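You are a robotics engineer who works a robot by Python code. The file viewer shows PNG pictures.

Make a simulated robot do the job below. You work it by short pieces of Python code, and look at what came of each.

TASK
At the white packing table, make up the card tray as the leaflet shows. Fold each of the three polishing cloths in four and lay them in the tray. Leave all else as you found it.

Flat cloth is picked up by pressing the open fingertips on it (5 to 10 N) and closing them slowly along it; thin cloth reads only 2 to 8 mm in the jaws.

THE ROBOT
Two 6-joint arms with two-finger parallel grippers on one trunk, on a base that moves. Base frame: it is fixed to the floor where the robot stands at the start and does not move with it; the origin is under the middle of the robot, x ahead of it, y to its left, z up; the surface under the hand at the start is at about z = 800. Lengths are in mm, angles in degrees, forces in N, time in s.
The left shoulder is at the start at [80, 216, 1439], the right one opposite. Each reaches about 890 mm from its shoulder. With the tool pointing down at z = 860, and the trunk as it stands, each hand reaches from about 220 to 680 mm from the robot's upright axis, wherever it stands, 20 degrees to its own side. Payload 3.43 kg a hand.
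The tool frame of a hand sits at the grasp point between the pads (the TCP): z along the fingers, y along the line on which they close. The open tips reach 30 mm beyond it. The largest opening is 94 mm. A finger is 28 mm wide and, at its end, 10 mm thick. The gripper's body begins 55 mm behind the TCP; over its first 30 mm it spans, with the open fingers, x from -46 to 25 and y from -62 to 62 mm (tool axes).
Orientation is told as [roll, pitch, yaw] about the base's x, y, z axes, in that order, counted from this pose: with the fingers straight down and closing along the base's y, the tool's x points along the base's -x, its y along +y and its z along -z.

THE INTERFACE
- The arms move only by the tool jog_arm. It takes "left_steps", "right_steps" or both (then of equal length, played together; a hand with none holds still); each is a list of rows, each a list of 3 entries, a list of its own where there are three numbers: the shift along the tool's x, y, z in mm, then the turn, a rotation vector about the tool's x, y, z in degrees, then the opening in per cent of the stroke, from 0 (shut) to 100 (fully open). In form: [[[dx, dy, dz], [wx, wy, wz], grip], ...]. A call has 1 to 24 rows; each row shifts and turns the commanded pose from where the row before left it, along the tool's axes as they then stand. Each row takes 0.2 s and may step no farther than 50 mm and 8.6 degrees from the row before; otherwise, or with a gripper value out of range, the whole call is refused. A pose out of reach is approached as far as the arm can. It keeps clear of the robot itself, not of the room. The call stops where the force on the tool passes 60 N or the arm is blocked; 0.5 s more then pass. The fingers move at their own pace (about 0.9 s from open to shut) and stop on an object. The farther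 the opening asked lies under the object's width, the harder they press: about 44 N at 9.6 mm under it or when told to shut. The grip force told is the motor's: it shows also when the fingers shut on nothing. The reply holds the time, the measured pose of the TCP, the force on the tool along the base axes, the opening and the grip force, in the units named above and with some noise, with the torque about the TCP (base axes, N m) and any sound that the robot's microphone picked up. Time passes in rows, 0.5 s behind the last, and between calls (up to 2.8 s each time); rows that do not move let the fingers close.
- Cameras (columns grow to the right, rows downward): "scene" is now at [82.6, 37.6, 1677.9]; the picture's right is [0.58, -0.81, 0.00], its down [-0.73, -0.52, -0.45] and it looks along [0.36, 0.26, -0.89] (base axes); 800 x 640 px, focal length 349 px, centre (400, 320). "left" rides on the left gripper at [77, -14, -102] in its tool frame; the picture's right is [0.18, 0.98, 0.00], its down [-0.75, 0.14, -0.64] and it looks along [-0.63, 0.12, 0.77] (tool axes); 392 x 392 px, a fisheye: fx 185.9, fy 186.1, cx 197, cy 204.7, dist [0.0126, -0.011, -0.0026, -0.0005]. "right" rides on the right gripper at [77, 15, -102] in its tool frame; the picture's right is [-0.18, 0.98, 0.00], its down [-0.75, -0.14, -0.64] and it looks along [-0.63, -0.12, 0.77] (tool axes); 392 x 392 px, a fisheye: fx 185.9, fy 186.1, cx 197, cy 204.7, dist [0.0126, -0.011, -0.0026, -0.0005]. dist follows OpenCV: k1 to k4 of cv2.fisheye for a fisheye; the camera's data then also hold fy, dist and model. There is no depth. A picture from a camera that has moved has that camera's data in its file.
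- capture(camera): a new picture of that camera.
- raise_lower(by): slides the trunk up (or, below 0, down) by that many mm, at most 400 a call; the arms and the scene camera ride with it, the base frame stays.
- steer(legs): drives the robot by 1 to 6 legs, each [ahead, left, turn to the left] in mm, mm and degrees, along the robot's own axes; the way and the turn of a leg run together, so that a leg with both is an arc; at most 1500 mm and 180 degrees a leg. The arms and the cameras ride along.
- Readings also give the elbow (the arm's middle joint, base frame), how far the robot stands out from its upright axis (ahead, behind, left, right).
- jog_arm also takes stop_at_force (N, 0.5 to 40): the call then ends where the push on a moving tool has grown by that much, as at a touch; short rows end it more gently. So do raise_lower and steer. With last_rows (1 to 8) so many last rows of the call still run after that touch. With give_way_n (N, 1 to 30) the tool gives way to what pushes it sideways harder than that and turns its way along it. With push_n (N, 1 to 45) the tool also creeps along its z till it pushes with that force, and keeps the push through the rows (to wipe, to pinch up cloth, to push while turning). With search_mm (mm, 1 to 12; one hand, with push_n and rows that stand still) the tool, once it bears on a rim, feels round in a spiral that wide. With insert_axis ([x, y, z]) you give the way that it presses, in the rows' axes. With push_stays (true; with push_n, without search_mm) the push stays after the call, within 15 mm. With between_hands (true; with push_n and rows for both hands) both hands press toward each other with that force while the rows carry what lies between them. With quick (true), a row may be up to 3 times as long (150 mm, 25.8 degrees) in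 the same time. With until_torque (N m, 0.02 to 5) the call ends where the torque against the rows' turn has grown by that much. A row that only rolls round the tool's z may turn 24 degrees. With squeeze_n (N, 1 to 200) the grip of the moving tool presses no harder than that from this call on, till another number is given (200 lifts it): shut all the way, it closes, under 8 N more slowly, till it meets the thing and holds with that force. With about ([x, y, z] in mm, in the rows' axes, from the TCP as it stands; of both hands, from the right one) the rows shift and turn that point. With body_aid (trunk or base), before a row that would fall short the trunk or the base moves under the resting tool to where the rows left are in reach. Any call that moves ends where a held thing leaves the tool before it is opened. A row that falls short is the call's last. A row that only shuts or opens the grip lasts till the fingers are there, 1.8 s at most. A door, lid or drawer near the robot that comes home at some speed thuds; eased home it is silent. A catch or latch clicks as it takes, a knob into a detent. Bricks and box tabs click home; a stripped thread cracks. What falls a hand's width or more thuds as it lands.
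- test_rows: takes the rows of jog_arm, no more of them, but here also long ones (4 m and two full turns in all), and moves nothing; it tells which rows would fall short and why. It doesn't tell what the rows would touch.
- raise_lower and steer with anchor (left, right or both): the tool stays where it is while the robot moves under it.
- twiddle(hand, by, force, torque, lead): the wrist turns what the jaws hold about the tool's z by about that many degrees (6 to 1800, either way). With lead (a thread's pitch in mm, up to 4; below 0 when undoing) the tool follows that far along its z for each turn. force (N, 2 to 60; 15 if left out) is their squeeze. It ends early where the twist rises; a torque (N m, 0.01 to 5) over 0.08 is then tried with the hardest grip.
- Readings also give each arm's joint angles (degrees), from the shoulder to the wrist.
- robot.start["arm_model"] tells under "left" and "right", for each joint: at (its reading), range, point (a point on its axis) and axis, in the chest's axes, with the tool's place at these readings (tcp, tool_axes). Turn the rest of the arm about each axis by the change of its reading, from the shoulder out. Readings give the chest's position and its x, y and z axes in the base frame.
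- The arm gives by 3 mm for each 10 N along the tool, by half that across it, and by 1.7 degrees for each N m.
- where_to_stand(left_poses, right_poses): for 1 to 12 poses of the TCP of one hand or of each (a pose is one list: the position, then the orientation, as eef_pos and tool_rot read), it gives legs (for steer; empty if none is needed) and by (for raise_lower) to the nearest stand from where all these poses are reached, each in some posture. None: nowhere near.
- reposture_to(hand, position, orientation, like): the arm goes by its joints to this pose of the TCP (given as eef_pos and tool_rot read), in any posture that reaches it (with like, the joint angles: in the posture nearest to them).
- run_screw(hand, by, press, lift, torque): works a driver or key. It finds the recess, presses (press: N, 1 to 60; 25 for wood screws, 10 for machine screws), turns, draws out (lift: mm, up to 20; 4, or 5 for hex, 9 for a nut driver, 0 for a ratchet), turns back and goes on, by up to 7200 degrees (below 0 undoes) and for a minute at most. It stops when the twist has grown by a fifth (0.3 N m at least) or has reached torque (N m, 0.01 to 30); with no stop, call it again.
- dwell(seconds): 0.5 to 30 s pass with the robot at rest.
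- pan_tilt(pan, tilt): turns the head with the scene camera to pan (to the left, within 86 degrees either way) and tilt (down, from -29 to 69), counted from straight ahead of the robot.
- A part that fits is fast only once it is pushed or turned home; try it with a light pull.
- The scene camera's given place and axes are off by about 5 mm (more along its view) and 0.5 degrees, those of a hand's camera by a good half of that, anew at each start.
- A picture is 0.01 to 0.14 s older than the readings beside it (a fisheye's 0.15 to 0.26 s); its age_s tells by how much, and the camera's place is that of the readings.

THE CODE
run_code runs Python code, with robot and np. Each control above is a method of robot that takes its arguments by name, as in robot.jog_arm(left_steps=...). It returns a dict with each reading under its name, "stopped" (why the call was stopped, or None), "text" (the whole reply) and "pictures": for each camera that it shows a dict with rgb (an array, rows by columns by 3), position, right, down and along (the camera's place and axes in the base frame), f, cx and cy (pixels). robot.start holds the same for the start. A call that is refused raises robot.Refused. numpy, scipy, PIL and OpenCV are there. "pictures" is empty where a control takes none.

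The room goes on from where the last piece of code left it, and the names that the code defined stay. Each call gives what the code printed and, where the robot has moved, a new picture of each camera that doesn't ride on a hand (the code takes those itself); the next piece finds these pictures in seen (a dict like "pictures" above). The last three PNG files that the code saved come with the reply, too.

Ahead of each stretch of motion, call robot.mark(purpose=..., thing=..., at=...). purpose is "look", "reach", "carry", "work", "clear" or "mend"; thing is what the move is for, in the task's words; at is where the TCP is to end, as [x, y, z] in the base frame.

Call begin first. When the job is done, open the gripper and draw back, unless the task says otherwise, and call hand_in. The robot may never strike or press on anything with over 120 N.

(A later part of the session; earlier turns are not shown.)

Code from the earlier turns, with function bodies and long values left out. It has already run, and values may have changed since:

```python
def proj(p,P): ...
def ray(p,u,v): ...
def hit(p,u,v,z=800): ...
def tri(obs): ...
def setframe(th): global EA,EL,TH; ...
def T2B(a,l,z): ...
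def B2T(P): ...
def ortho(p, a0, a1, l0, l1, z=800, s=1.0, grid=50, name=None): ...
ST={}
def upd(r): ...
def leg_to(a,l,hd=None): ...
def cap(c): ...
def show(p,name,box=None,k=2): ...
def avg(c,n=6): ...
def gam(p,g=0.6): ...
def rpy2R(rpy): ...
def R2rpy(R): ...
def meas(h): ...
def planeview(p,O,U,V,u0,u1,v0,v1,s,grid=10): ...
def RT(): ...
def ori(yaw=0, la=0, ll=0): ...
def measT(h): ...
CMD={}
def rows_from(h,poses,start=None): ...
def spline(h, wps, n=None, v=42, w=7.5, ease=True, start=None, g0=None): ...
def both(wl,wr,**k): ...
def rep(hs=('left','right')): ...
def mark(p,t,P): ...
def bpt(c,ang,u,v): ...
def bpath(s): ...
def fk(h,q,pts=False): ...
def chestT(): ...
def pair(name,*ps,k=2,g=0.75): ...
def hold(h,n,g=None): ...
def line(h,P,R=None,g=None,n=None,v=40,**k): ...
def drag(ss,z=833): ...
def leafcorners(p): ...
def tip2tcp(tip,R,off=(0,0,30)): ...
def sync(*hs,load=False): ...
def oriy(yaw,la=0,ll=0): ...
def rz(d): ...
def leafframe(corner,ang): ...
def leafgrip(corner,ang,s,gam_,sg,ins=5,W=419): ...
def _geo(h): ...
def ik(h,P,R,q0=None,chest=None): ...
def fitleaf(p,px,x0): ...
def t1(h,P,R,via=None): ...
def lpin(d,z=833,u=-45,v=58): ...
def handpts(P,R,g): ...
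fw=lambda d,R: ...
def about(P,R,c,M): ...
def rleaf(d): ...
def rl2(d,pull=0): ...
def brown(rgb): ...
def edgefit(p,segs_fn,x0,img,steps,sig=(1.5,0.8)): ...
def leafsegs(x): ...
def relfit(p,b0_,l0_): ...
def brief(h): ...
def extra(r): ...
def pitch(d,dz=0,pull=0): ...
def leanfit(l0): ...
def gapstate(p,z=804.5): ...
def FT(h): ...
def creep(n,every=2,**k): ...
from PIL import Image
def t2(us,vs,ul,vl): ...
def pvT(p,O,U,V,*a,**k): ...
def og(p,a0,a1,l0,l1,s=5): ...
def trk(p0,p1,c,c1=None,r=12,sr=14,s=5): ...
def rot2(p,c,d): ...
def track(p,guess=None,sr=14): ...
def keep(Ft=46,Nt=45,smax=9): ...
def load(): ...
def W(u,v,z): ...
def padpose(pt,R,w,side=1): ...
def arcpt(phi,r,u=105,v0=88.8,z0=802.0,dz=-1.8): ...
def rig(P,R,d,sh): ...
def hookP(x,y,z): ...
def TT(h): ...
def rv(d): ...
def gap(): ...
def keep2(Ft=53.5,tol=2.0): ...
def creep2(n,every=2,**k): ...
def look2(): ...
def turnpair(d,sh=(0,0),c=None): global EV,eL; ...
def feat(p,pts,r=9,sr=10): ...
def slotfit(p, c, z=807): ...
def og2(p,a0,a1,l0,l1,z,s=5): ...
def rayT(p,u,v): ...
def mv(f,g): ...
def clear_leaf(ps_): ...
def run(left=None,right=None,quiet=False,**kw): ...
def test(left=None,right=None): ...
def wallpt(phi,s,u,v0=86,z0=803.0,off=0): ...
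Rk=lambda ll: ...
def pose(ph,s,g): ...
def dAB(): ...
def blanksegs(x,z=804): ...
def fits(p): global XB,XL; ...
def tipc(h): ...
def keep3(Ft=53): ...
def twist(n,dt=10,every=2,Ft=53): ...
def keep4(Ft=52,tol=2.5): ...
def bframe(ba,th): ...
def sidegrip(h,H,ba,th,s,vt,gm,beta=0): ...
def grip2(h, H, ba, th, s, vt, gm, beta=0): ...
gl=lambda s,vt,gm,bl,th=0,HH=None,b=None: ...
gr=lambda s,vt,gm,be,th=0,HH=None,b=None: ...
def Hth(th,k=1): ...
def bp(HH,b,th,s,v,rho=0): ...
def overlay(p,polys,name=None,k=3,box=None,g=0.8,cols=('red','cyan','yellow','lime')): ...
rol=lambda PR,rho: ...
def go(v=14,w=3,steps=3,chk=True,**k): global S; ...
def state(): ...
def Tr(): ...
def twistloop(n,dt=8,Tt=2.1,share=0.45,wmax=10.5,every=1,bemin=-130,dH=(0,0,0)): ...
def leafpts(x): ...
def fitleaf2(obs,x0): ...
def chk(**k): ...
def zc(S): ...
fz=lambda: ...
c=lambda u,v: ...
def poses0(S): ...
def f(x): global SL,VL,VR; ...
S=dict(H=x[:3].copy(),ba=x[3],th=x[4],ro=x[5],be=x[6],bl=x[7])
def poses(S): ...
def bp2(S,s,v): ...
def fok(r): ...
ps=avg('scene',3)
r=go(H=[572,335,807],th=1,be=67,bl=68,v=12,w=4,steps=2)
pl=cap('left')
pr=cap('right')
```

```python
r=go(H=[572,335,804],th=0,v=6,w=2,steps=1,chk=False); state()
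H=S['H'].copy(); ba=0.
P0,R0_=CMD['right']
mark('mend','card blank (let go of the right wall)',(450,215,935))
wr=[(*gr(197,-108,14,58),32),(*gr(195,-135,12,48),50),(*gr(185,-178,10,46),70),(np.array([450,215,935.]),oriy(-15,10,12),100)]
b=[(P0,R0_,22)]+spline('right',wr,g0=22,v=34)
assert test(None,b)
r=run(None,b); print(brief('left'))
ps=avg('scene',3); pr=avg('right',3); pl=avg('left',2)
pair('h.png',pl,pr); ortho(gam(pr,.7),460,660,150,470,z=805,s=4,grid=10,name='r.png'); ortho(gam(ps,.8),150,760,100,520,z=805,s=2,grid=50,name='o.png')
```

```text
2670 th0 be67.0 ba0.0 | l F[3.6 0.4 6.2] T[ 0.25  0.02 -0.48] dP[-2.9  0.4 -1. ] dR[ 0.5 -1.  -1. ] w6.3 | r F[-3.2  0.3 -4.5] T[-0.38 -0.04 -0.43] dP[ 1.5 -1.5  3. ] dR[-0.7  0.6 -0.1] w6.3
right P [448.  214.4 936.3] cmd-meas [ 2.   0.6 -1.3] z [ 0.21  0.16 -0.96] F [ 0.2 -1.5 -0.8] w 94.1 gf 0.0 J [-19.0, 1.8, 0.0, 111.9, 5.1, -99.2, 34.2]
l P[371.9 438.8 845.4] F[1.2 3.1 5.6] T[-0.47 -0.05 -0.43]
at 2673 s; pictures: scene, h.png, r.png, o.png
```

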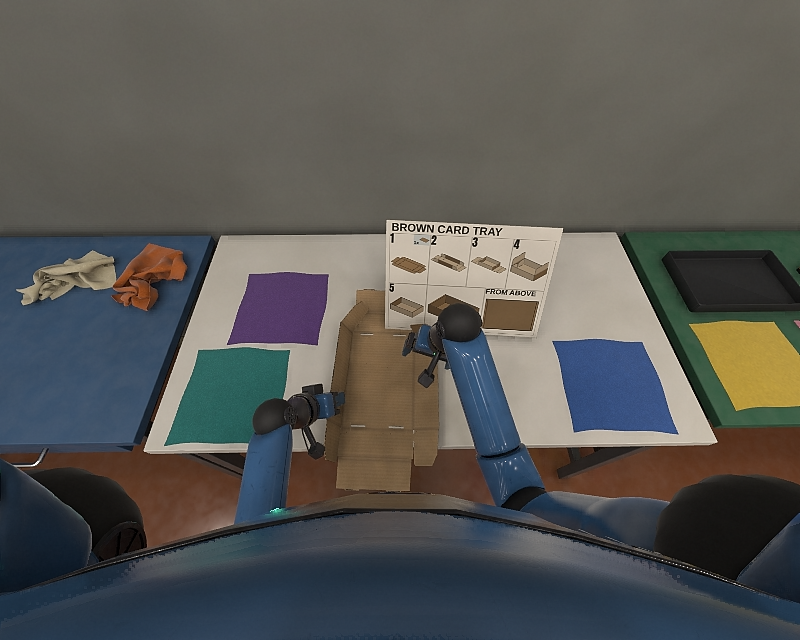

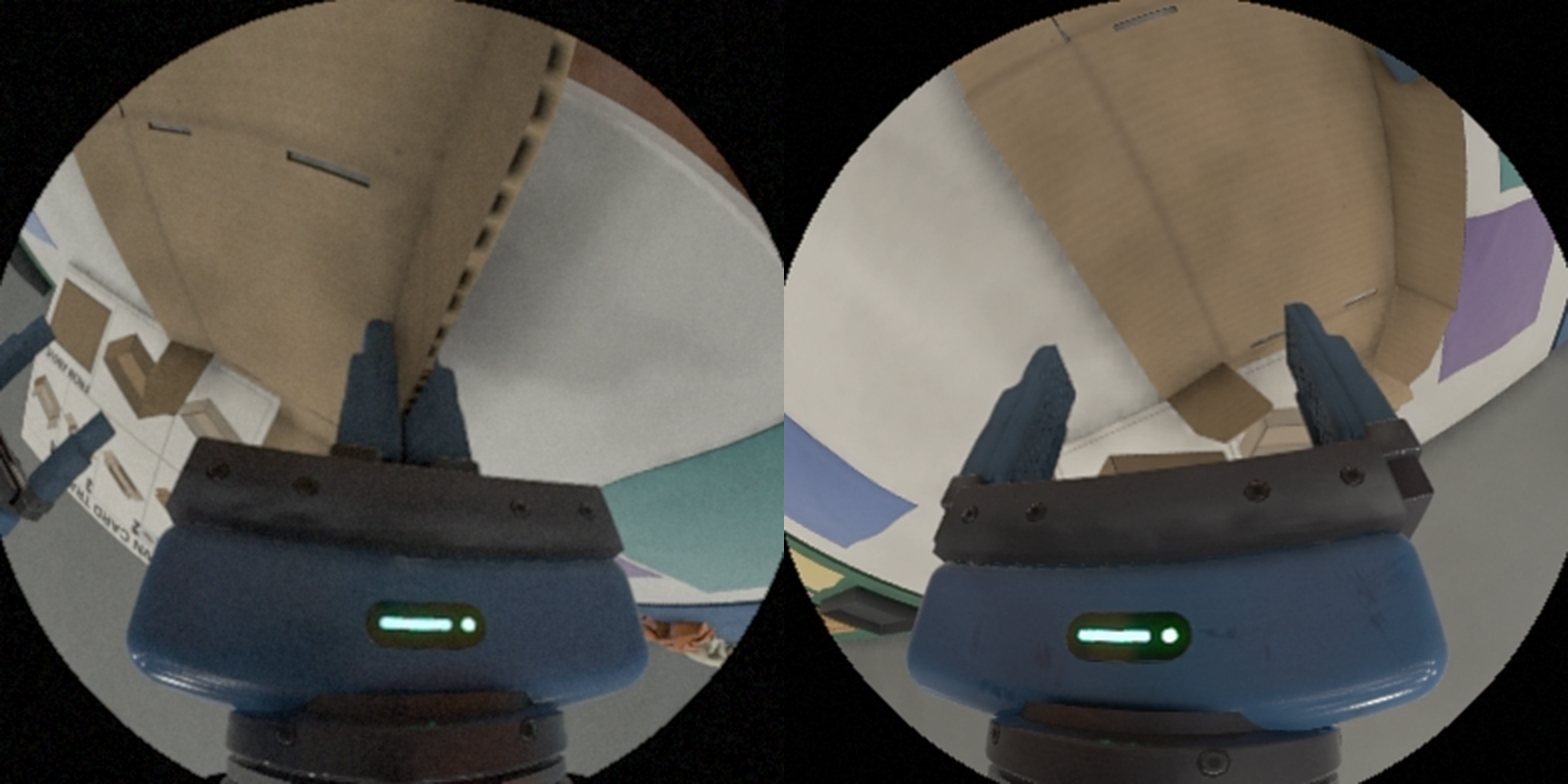

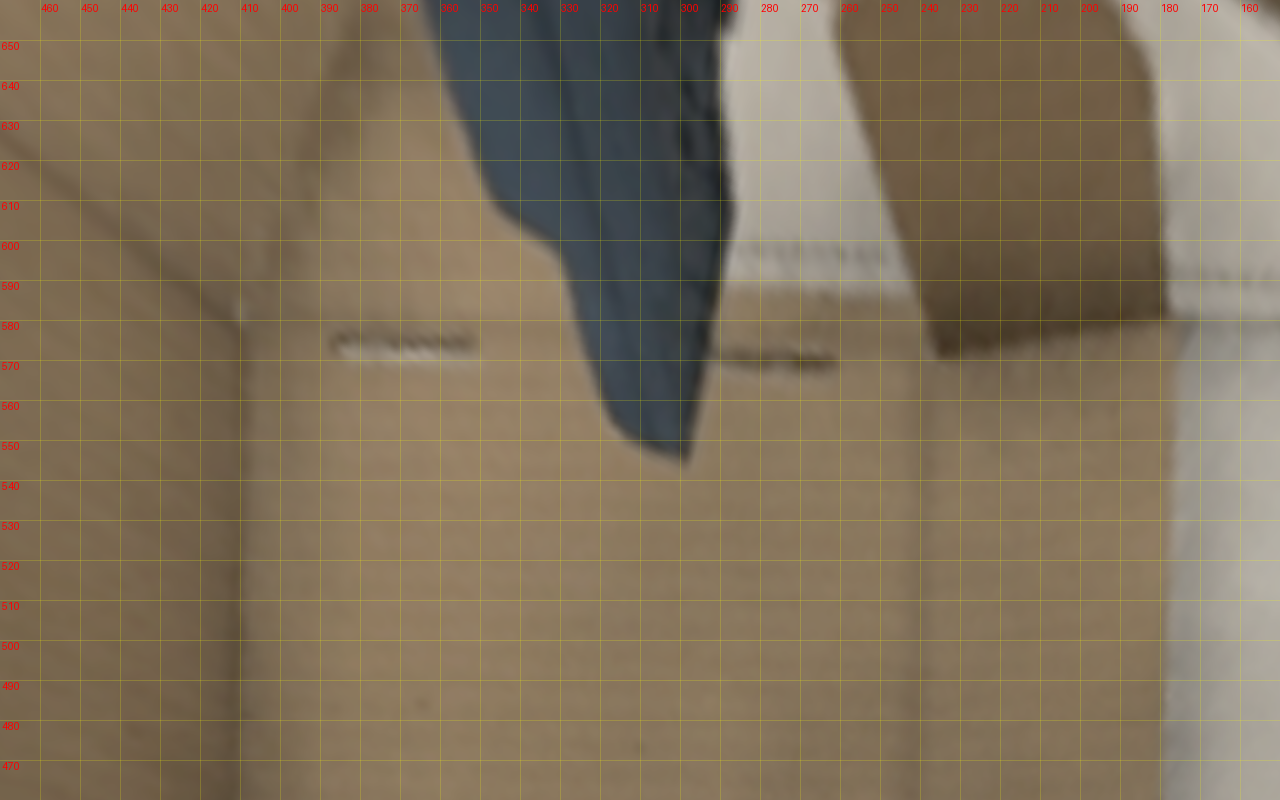

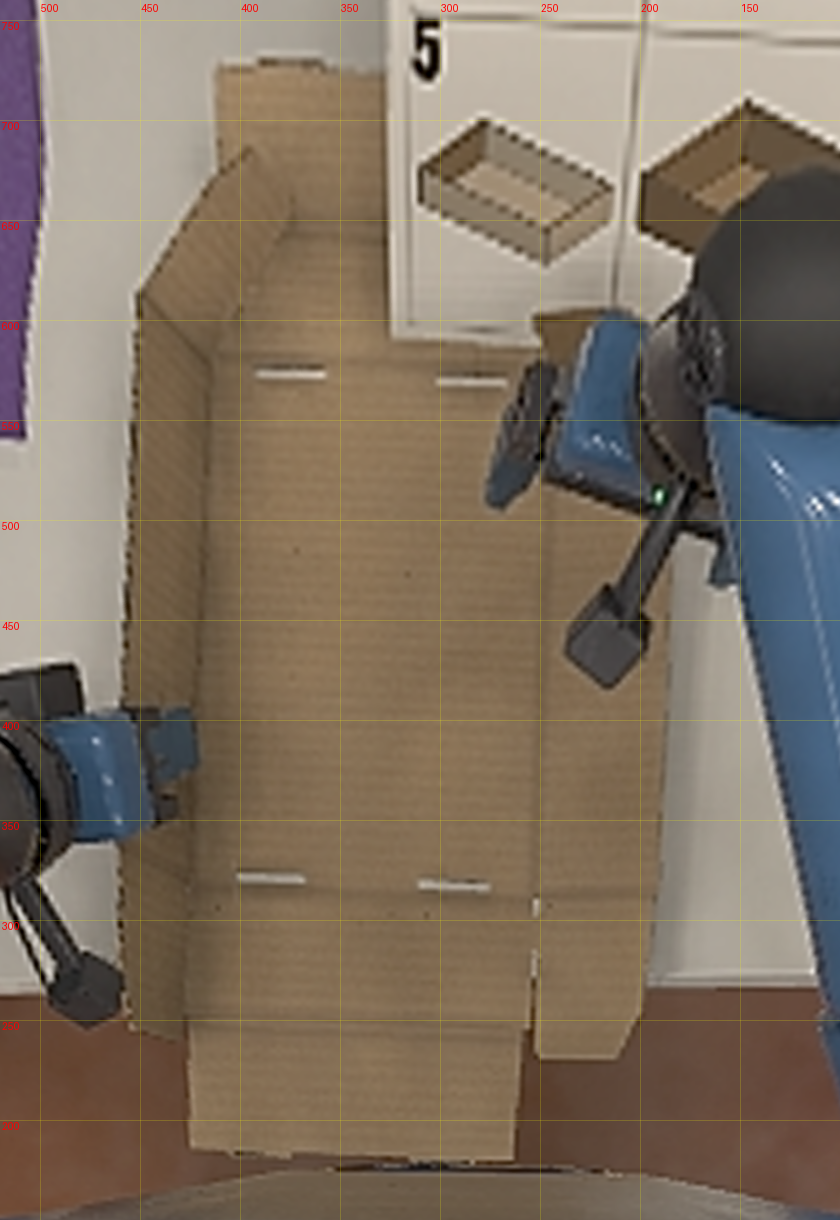

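```python
H=np.array([577.5,328.6,802.]); ba=-2.1
t=tipc('left'); e=t-H; print('left tip s,v,z',(-e@rz(ba)[:,0]).round(1),(e@rz(ba)[:,1]).round(1),t[2].round(1))
sync('left'); P0,R0_=CMD['left']
wl=[(*gl(185,111,22,62),36),(*gl(90,112,9,60),36),(*gl(30,110,1,63),30),(*gl(21,100,0,73),20),(*gl(20,92,0,80),15)]
a=[(P0,R0_,30)]*2+spline('left',wl,g0=30,v=32); a+=[(a[-1][0],a[-1][1],0)]*3
cor=np.array([591.5,323,806]); ang=-2.7; O,eL,e2,nb=leafframe(cor,ang); nh=rz(ang)[:,0]; RH=oriy(ang-21,10,0)
b=spline('right',[(hookP(-8,-60,862),RH,100),(hookP(4,-42,838),RH,100)],n=len(a))
assert test(a,b)
mark('mend','card blank (hold the left wall at its far end)',a[-1][0])
r=run(a,b)
pl=avg('left',3); pr=avg('right',3)
A=ortho(gam(pl,.7),530,630,200,450,z=805,s=5,grid=10); B=ortho(gam(pr,.7),530,630,200,450,z=805,s=5,grid=10)
I=Image.new('RGB',(A.width,A.height*2)); I.paste(A,(0,0)); I.paste(B,(0,A.height)); I.save('l.png'); pair('h.png',pl,pr)
```

```text
left tip s,v,z 195.2 92.6 821.0
left P [563.6 421.6 855.2] cmd-meas [ -2.7  -0.1 -17.7] z [ 0.02 -0.21 -0.98] F [-2.1  2.  37.7] w 17.1 gf 38.2 J [-3.6, 22.5, 0.0, 69.1, 12.1, -90.0, 0.5]
right P [510.5 293.9 865.1] cmd-meas [ 3.  -0.4 -1. ] z [ 0.15 -0.06 -0.99] F [ 0.3 -2.3 -0.9] w 94.1 gf 0.1 J [-30.5, 19.8, 0.0, 75.4, -7.4, -89.7, 52.6]
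at 2682 s; pictures: scene, l.png, h.png
```

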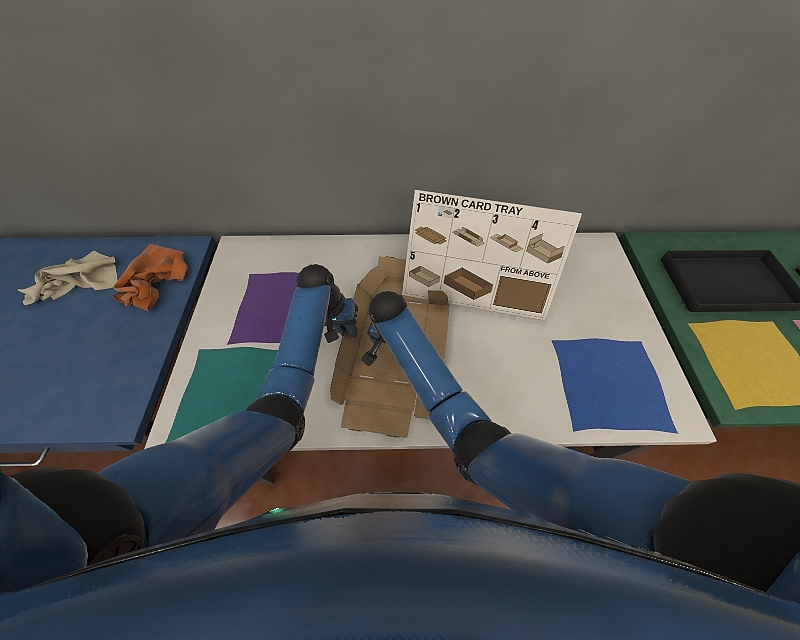

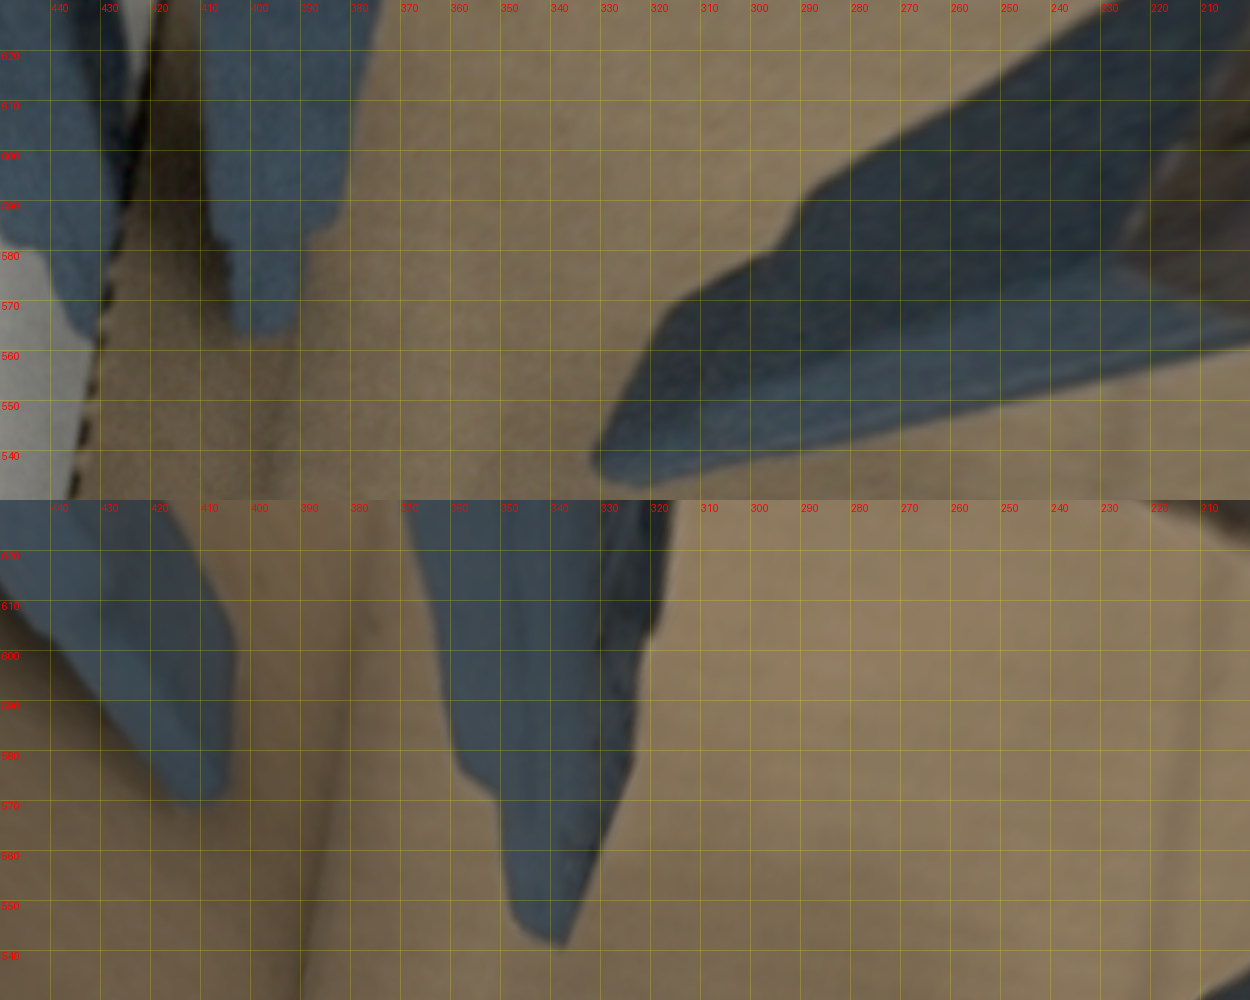

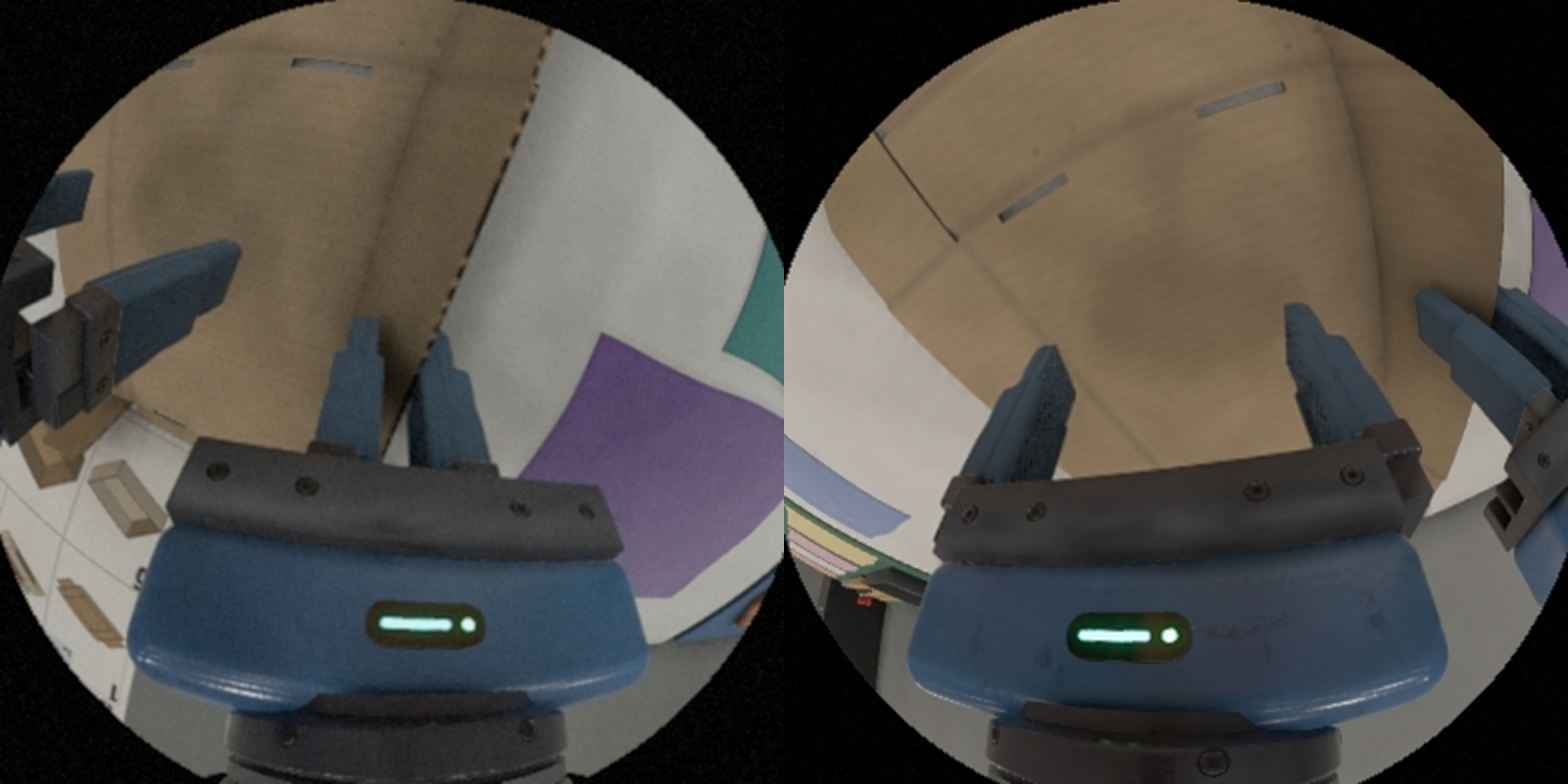

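```python
Pm,Rm=measT('left')
mark('mend','card blank (ease off the left wall)',Pm+[0,8,8])
a=line('left',Pm+[0,1,1],CMD['left'][1],0,n=2)+[(Pm+[0,3,3],CMD['left'][1],80),(Pm+[0,6,6],CMD['left'][1],80),(Pm+[0,8,8],CMD['left'][1],80)]
r=run(a)
print([l for l in r['text'].split('\n') if 'stands' in l or 'ahead' in l])
ps=avg('scene',3); pl=avg('left',3); pr=avg('right',3)
ortho(gam(ps,.8),260,900,-200,560,z=805,s=1.6,grid=50,name='o.png'); ortho(gam(pl,.7),400,720,200,480,z=803,s=3.4,grid=20,name='l.png'); pair('h.png',pl,pr)
```

```text
left P [563.3 431.7 861.1] cmd-meas [ 0.3 -2.1  2.1] z [-0.01 -0.17 -0.99] F [3.2 1.8 0.5] w 74.9 gf 0.0 J [-3.5, 22.5, 0.0, 71.0, 9.6, -93.3, 2.9]
['stands out: [620.0, 390.0, 380.0, 370.0]']
at 2689 s; pictures: scene, o.png, l.png, h.png
```

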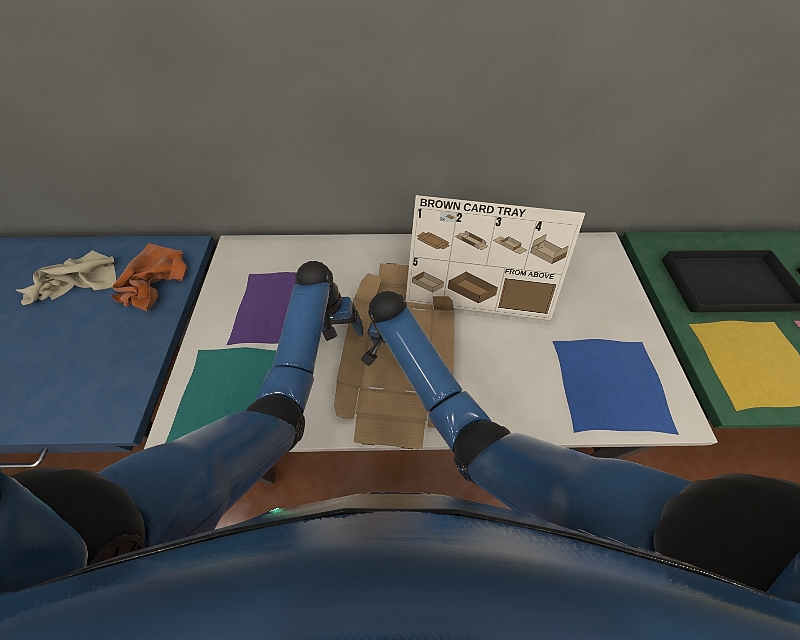

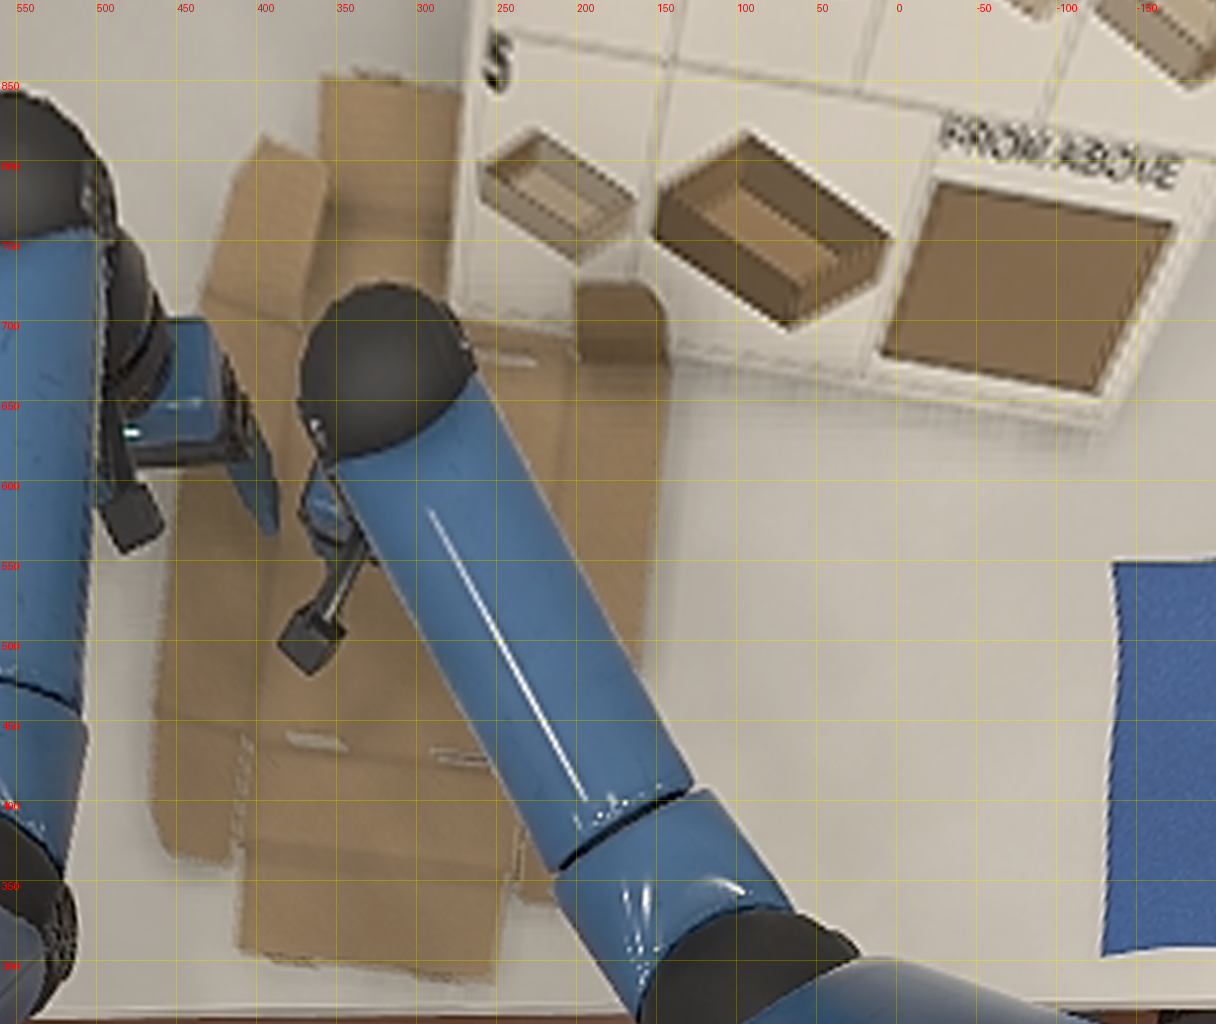

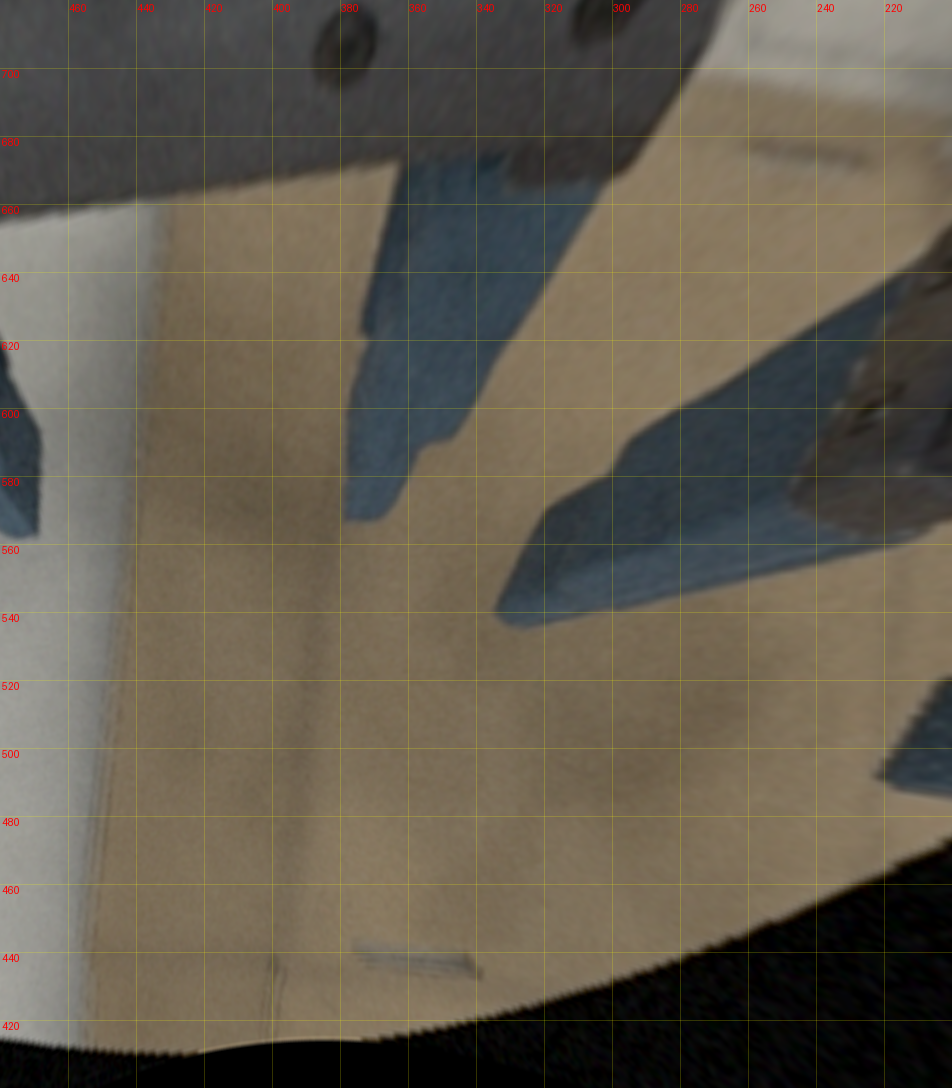

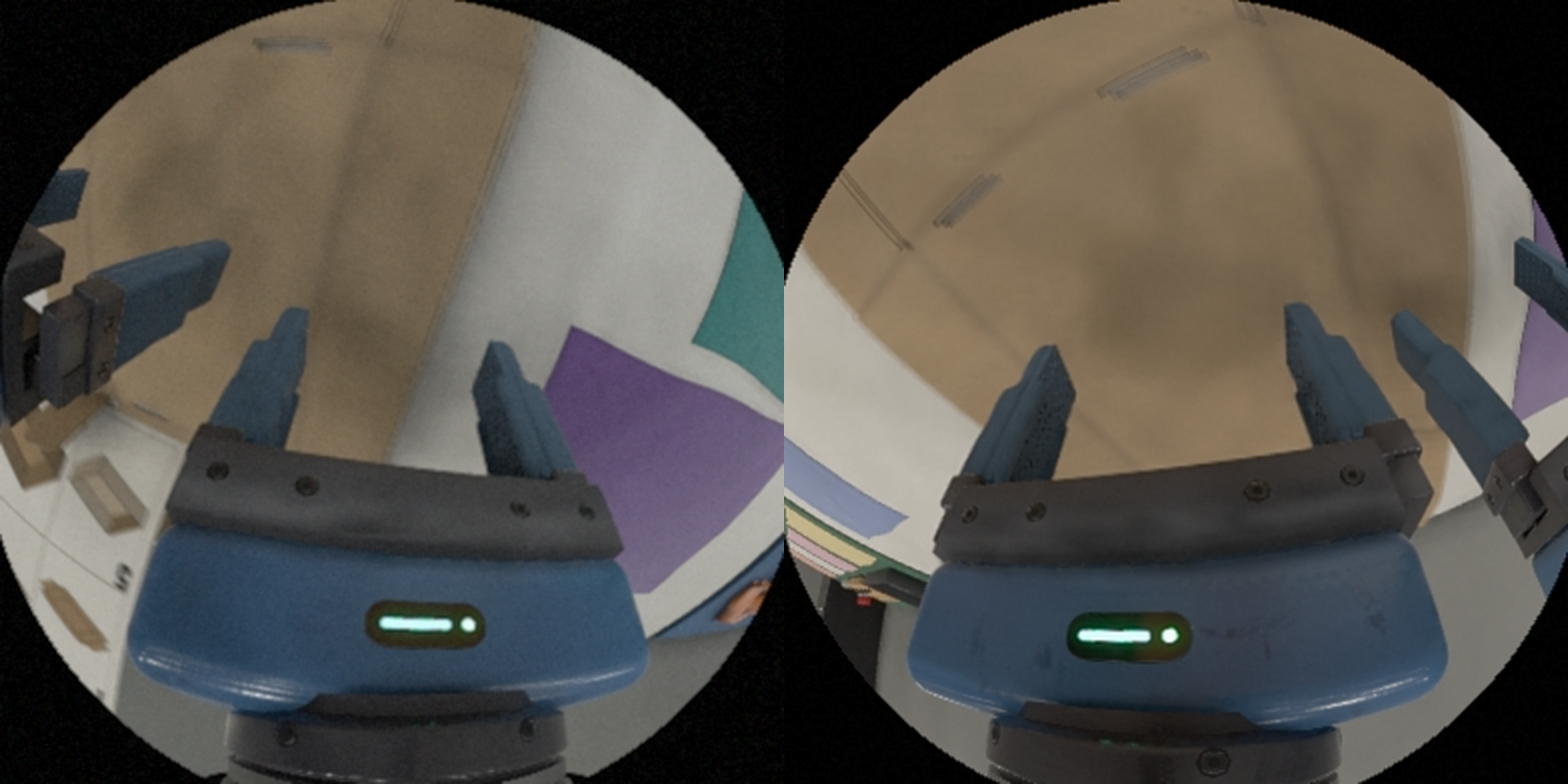

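```python
p1=cap('scene'); r1=cap('right'); t1=ST['time_s']
r=upd(robot.dwell(seconds=4)); print(extra(r))
p2=cap('scene'); r2=cap('right')
A=ortho(gam(p1,.8),260,900,100,520,z=805,s=1.7,grid=50); B=ortho(gam(p2,.8),260,900,100,520,z=805,s=1.7,grid=50)
I=Image.new('RGB',(A.width*2,A.height)); I.paste(A,(0,0)); I.paste(B,(A.width,0)); I.save('o.png'); pair('h.png',r1,r2)
```

```text
[]
at 2699 s; pictures: scene, o.png, h.png
```

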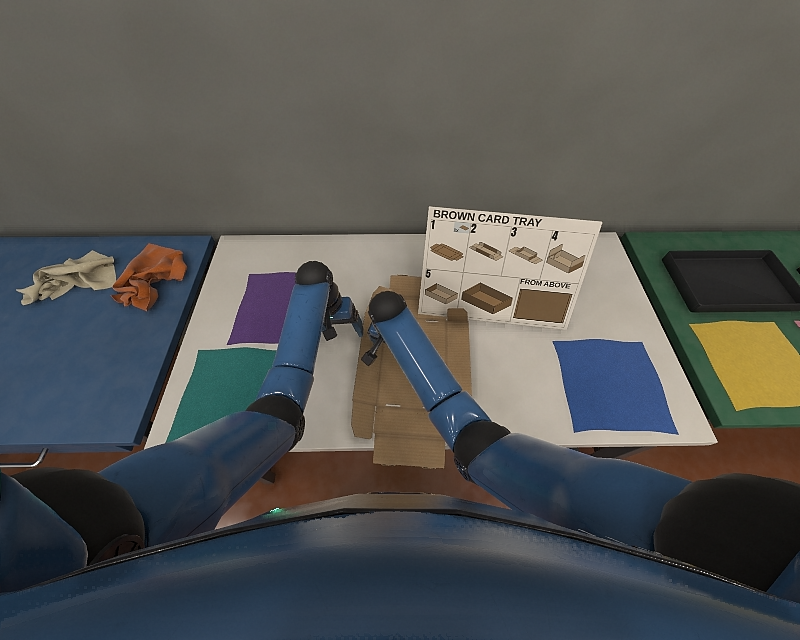

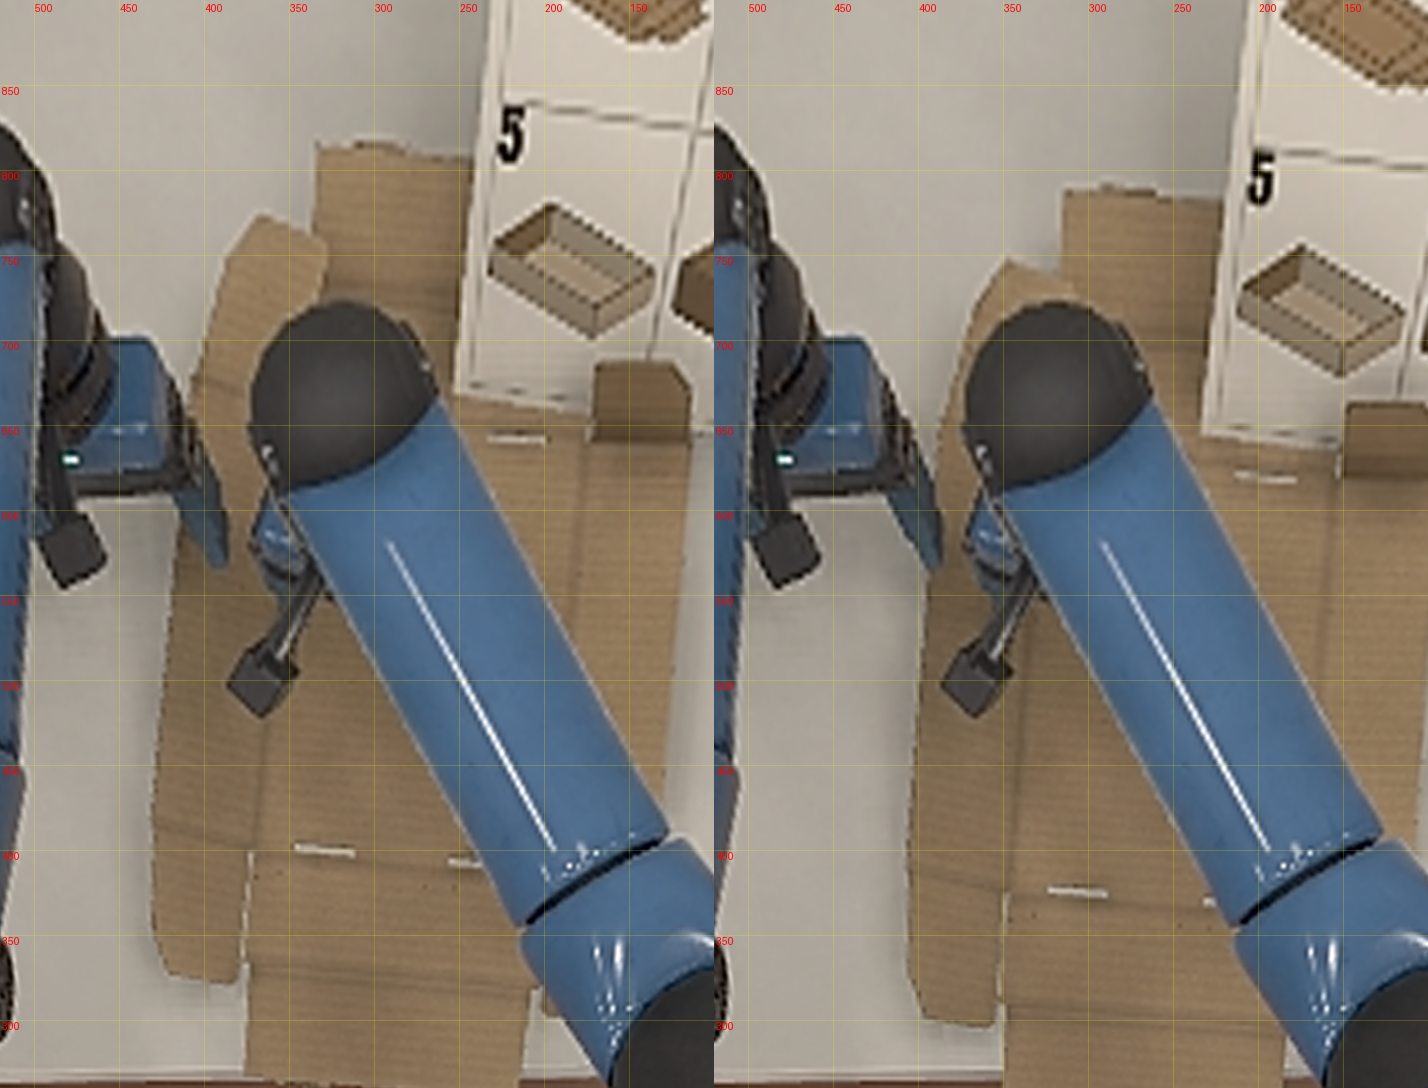

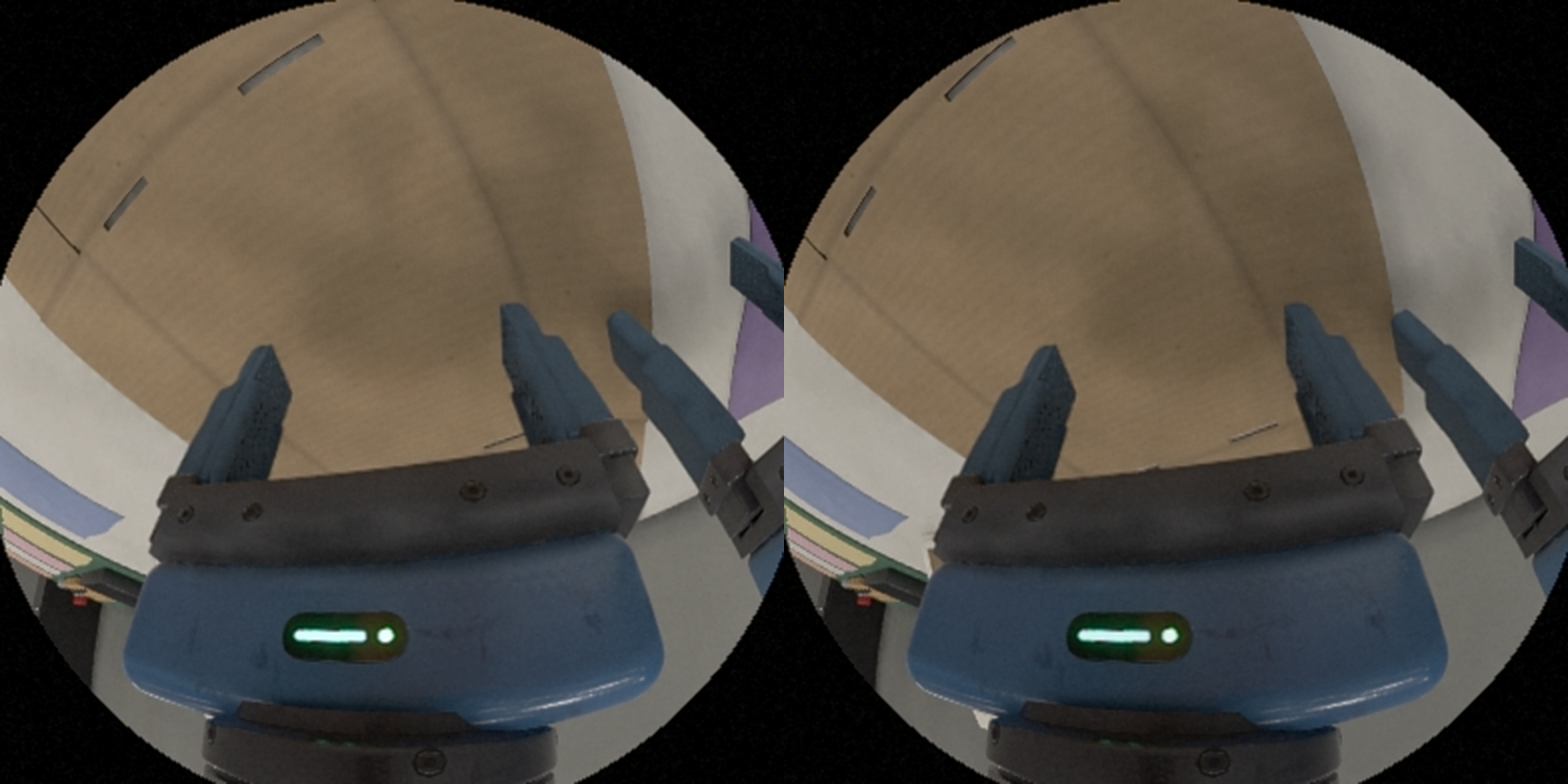

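```python
P0=CMD['right'][0]; Pp=np.array([505,205,827.])
mark('mend','card blank (stop it from creeping)',Pp)
b=[(P0+[-3,-40,-4],RH,100),(Pp+[2,6,22],RH,100),(Pp+[0,0,6],RH,100),(Pp,RH,100)]
r=run(None,b)
p1=cap('scene'); r1=cap('right')
r=upd(robot.dwell(seconds=2)); print(extra(r),brief('right'))
p2=cap('scene'); r2=cap('right')
A=ortho(gam(p1,.8),200,840,-260,440,z=805,s=1.3,grid=50); B=ortho(gam(p2,.8),200,840,-260,440,z=805,s=1.3,grid=50)
I=Image.new('RGB',(A.width*2,A.height)); I.paste(A,(0,0)); I.paste(B,(A.width,0)); I.save('o.png'); pair('h.png',r1,r2)
```

```text
right P [505.9 207.3 835.5] cmd-meas [-0.9 -2.3 -8.5] z [ 0.15 -0.06 -0.99] F [-10.9   3.3  45.3] w 94.1 gf 0.5 J [-20.8, 12.7, 0.0, 80.5, -6.3, -86.6, 43.3]
['stops so far: 1, the hardest at 73 N', 'stopped (right hand): the force on the tool passed its limit at 73 N (the readings are from after the stop); the commanded pose is now the measured one'] r P[508.1 206.5 835.4] F[ 0.4 -0.5 -0.4] T[-0.05  0.06  0.03]
at 2705 s; hardest force stop 73 N; pictures: scene, o.png, h.png
```

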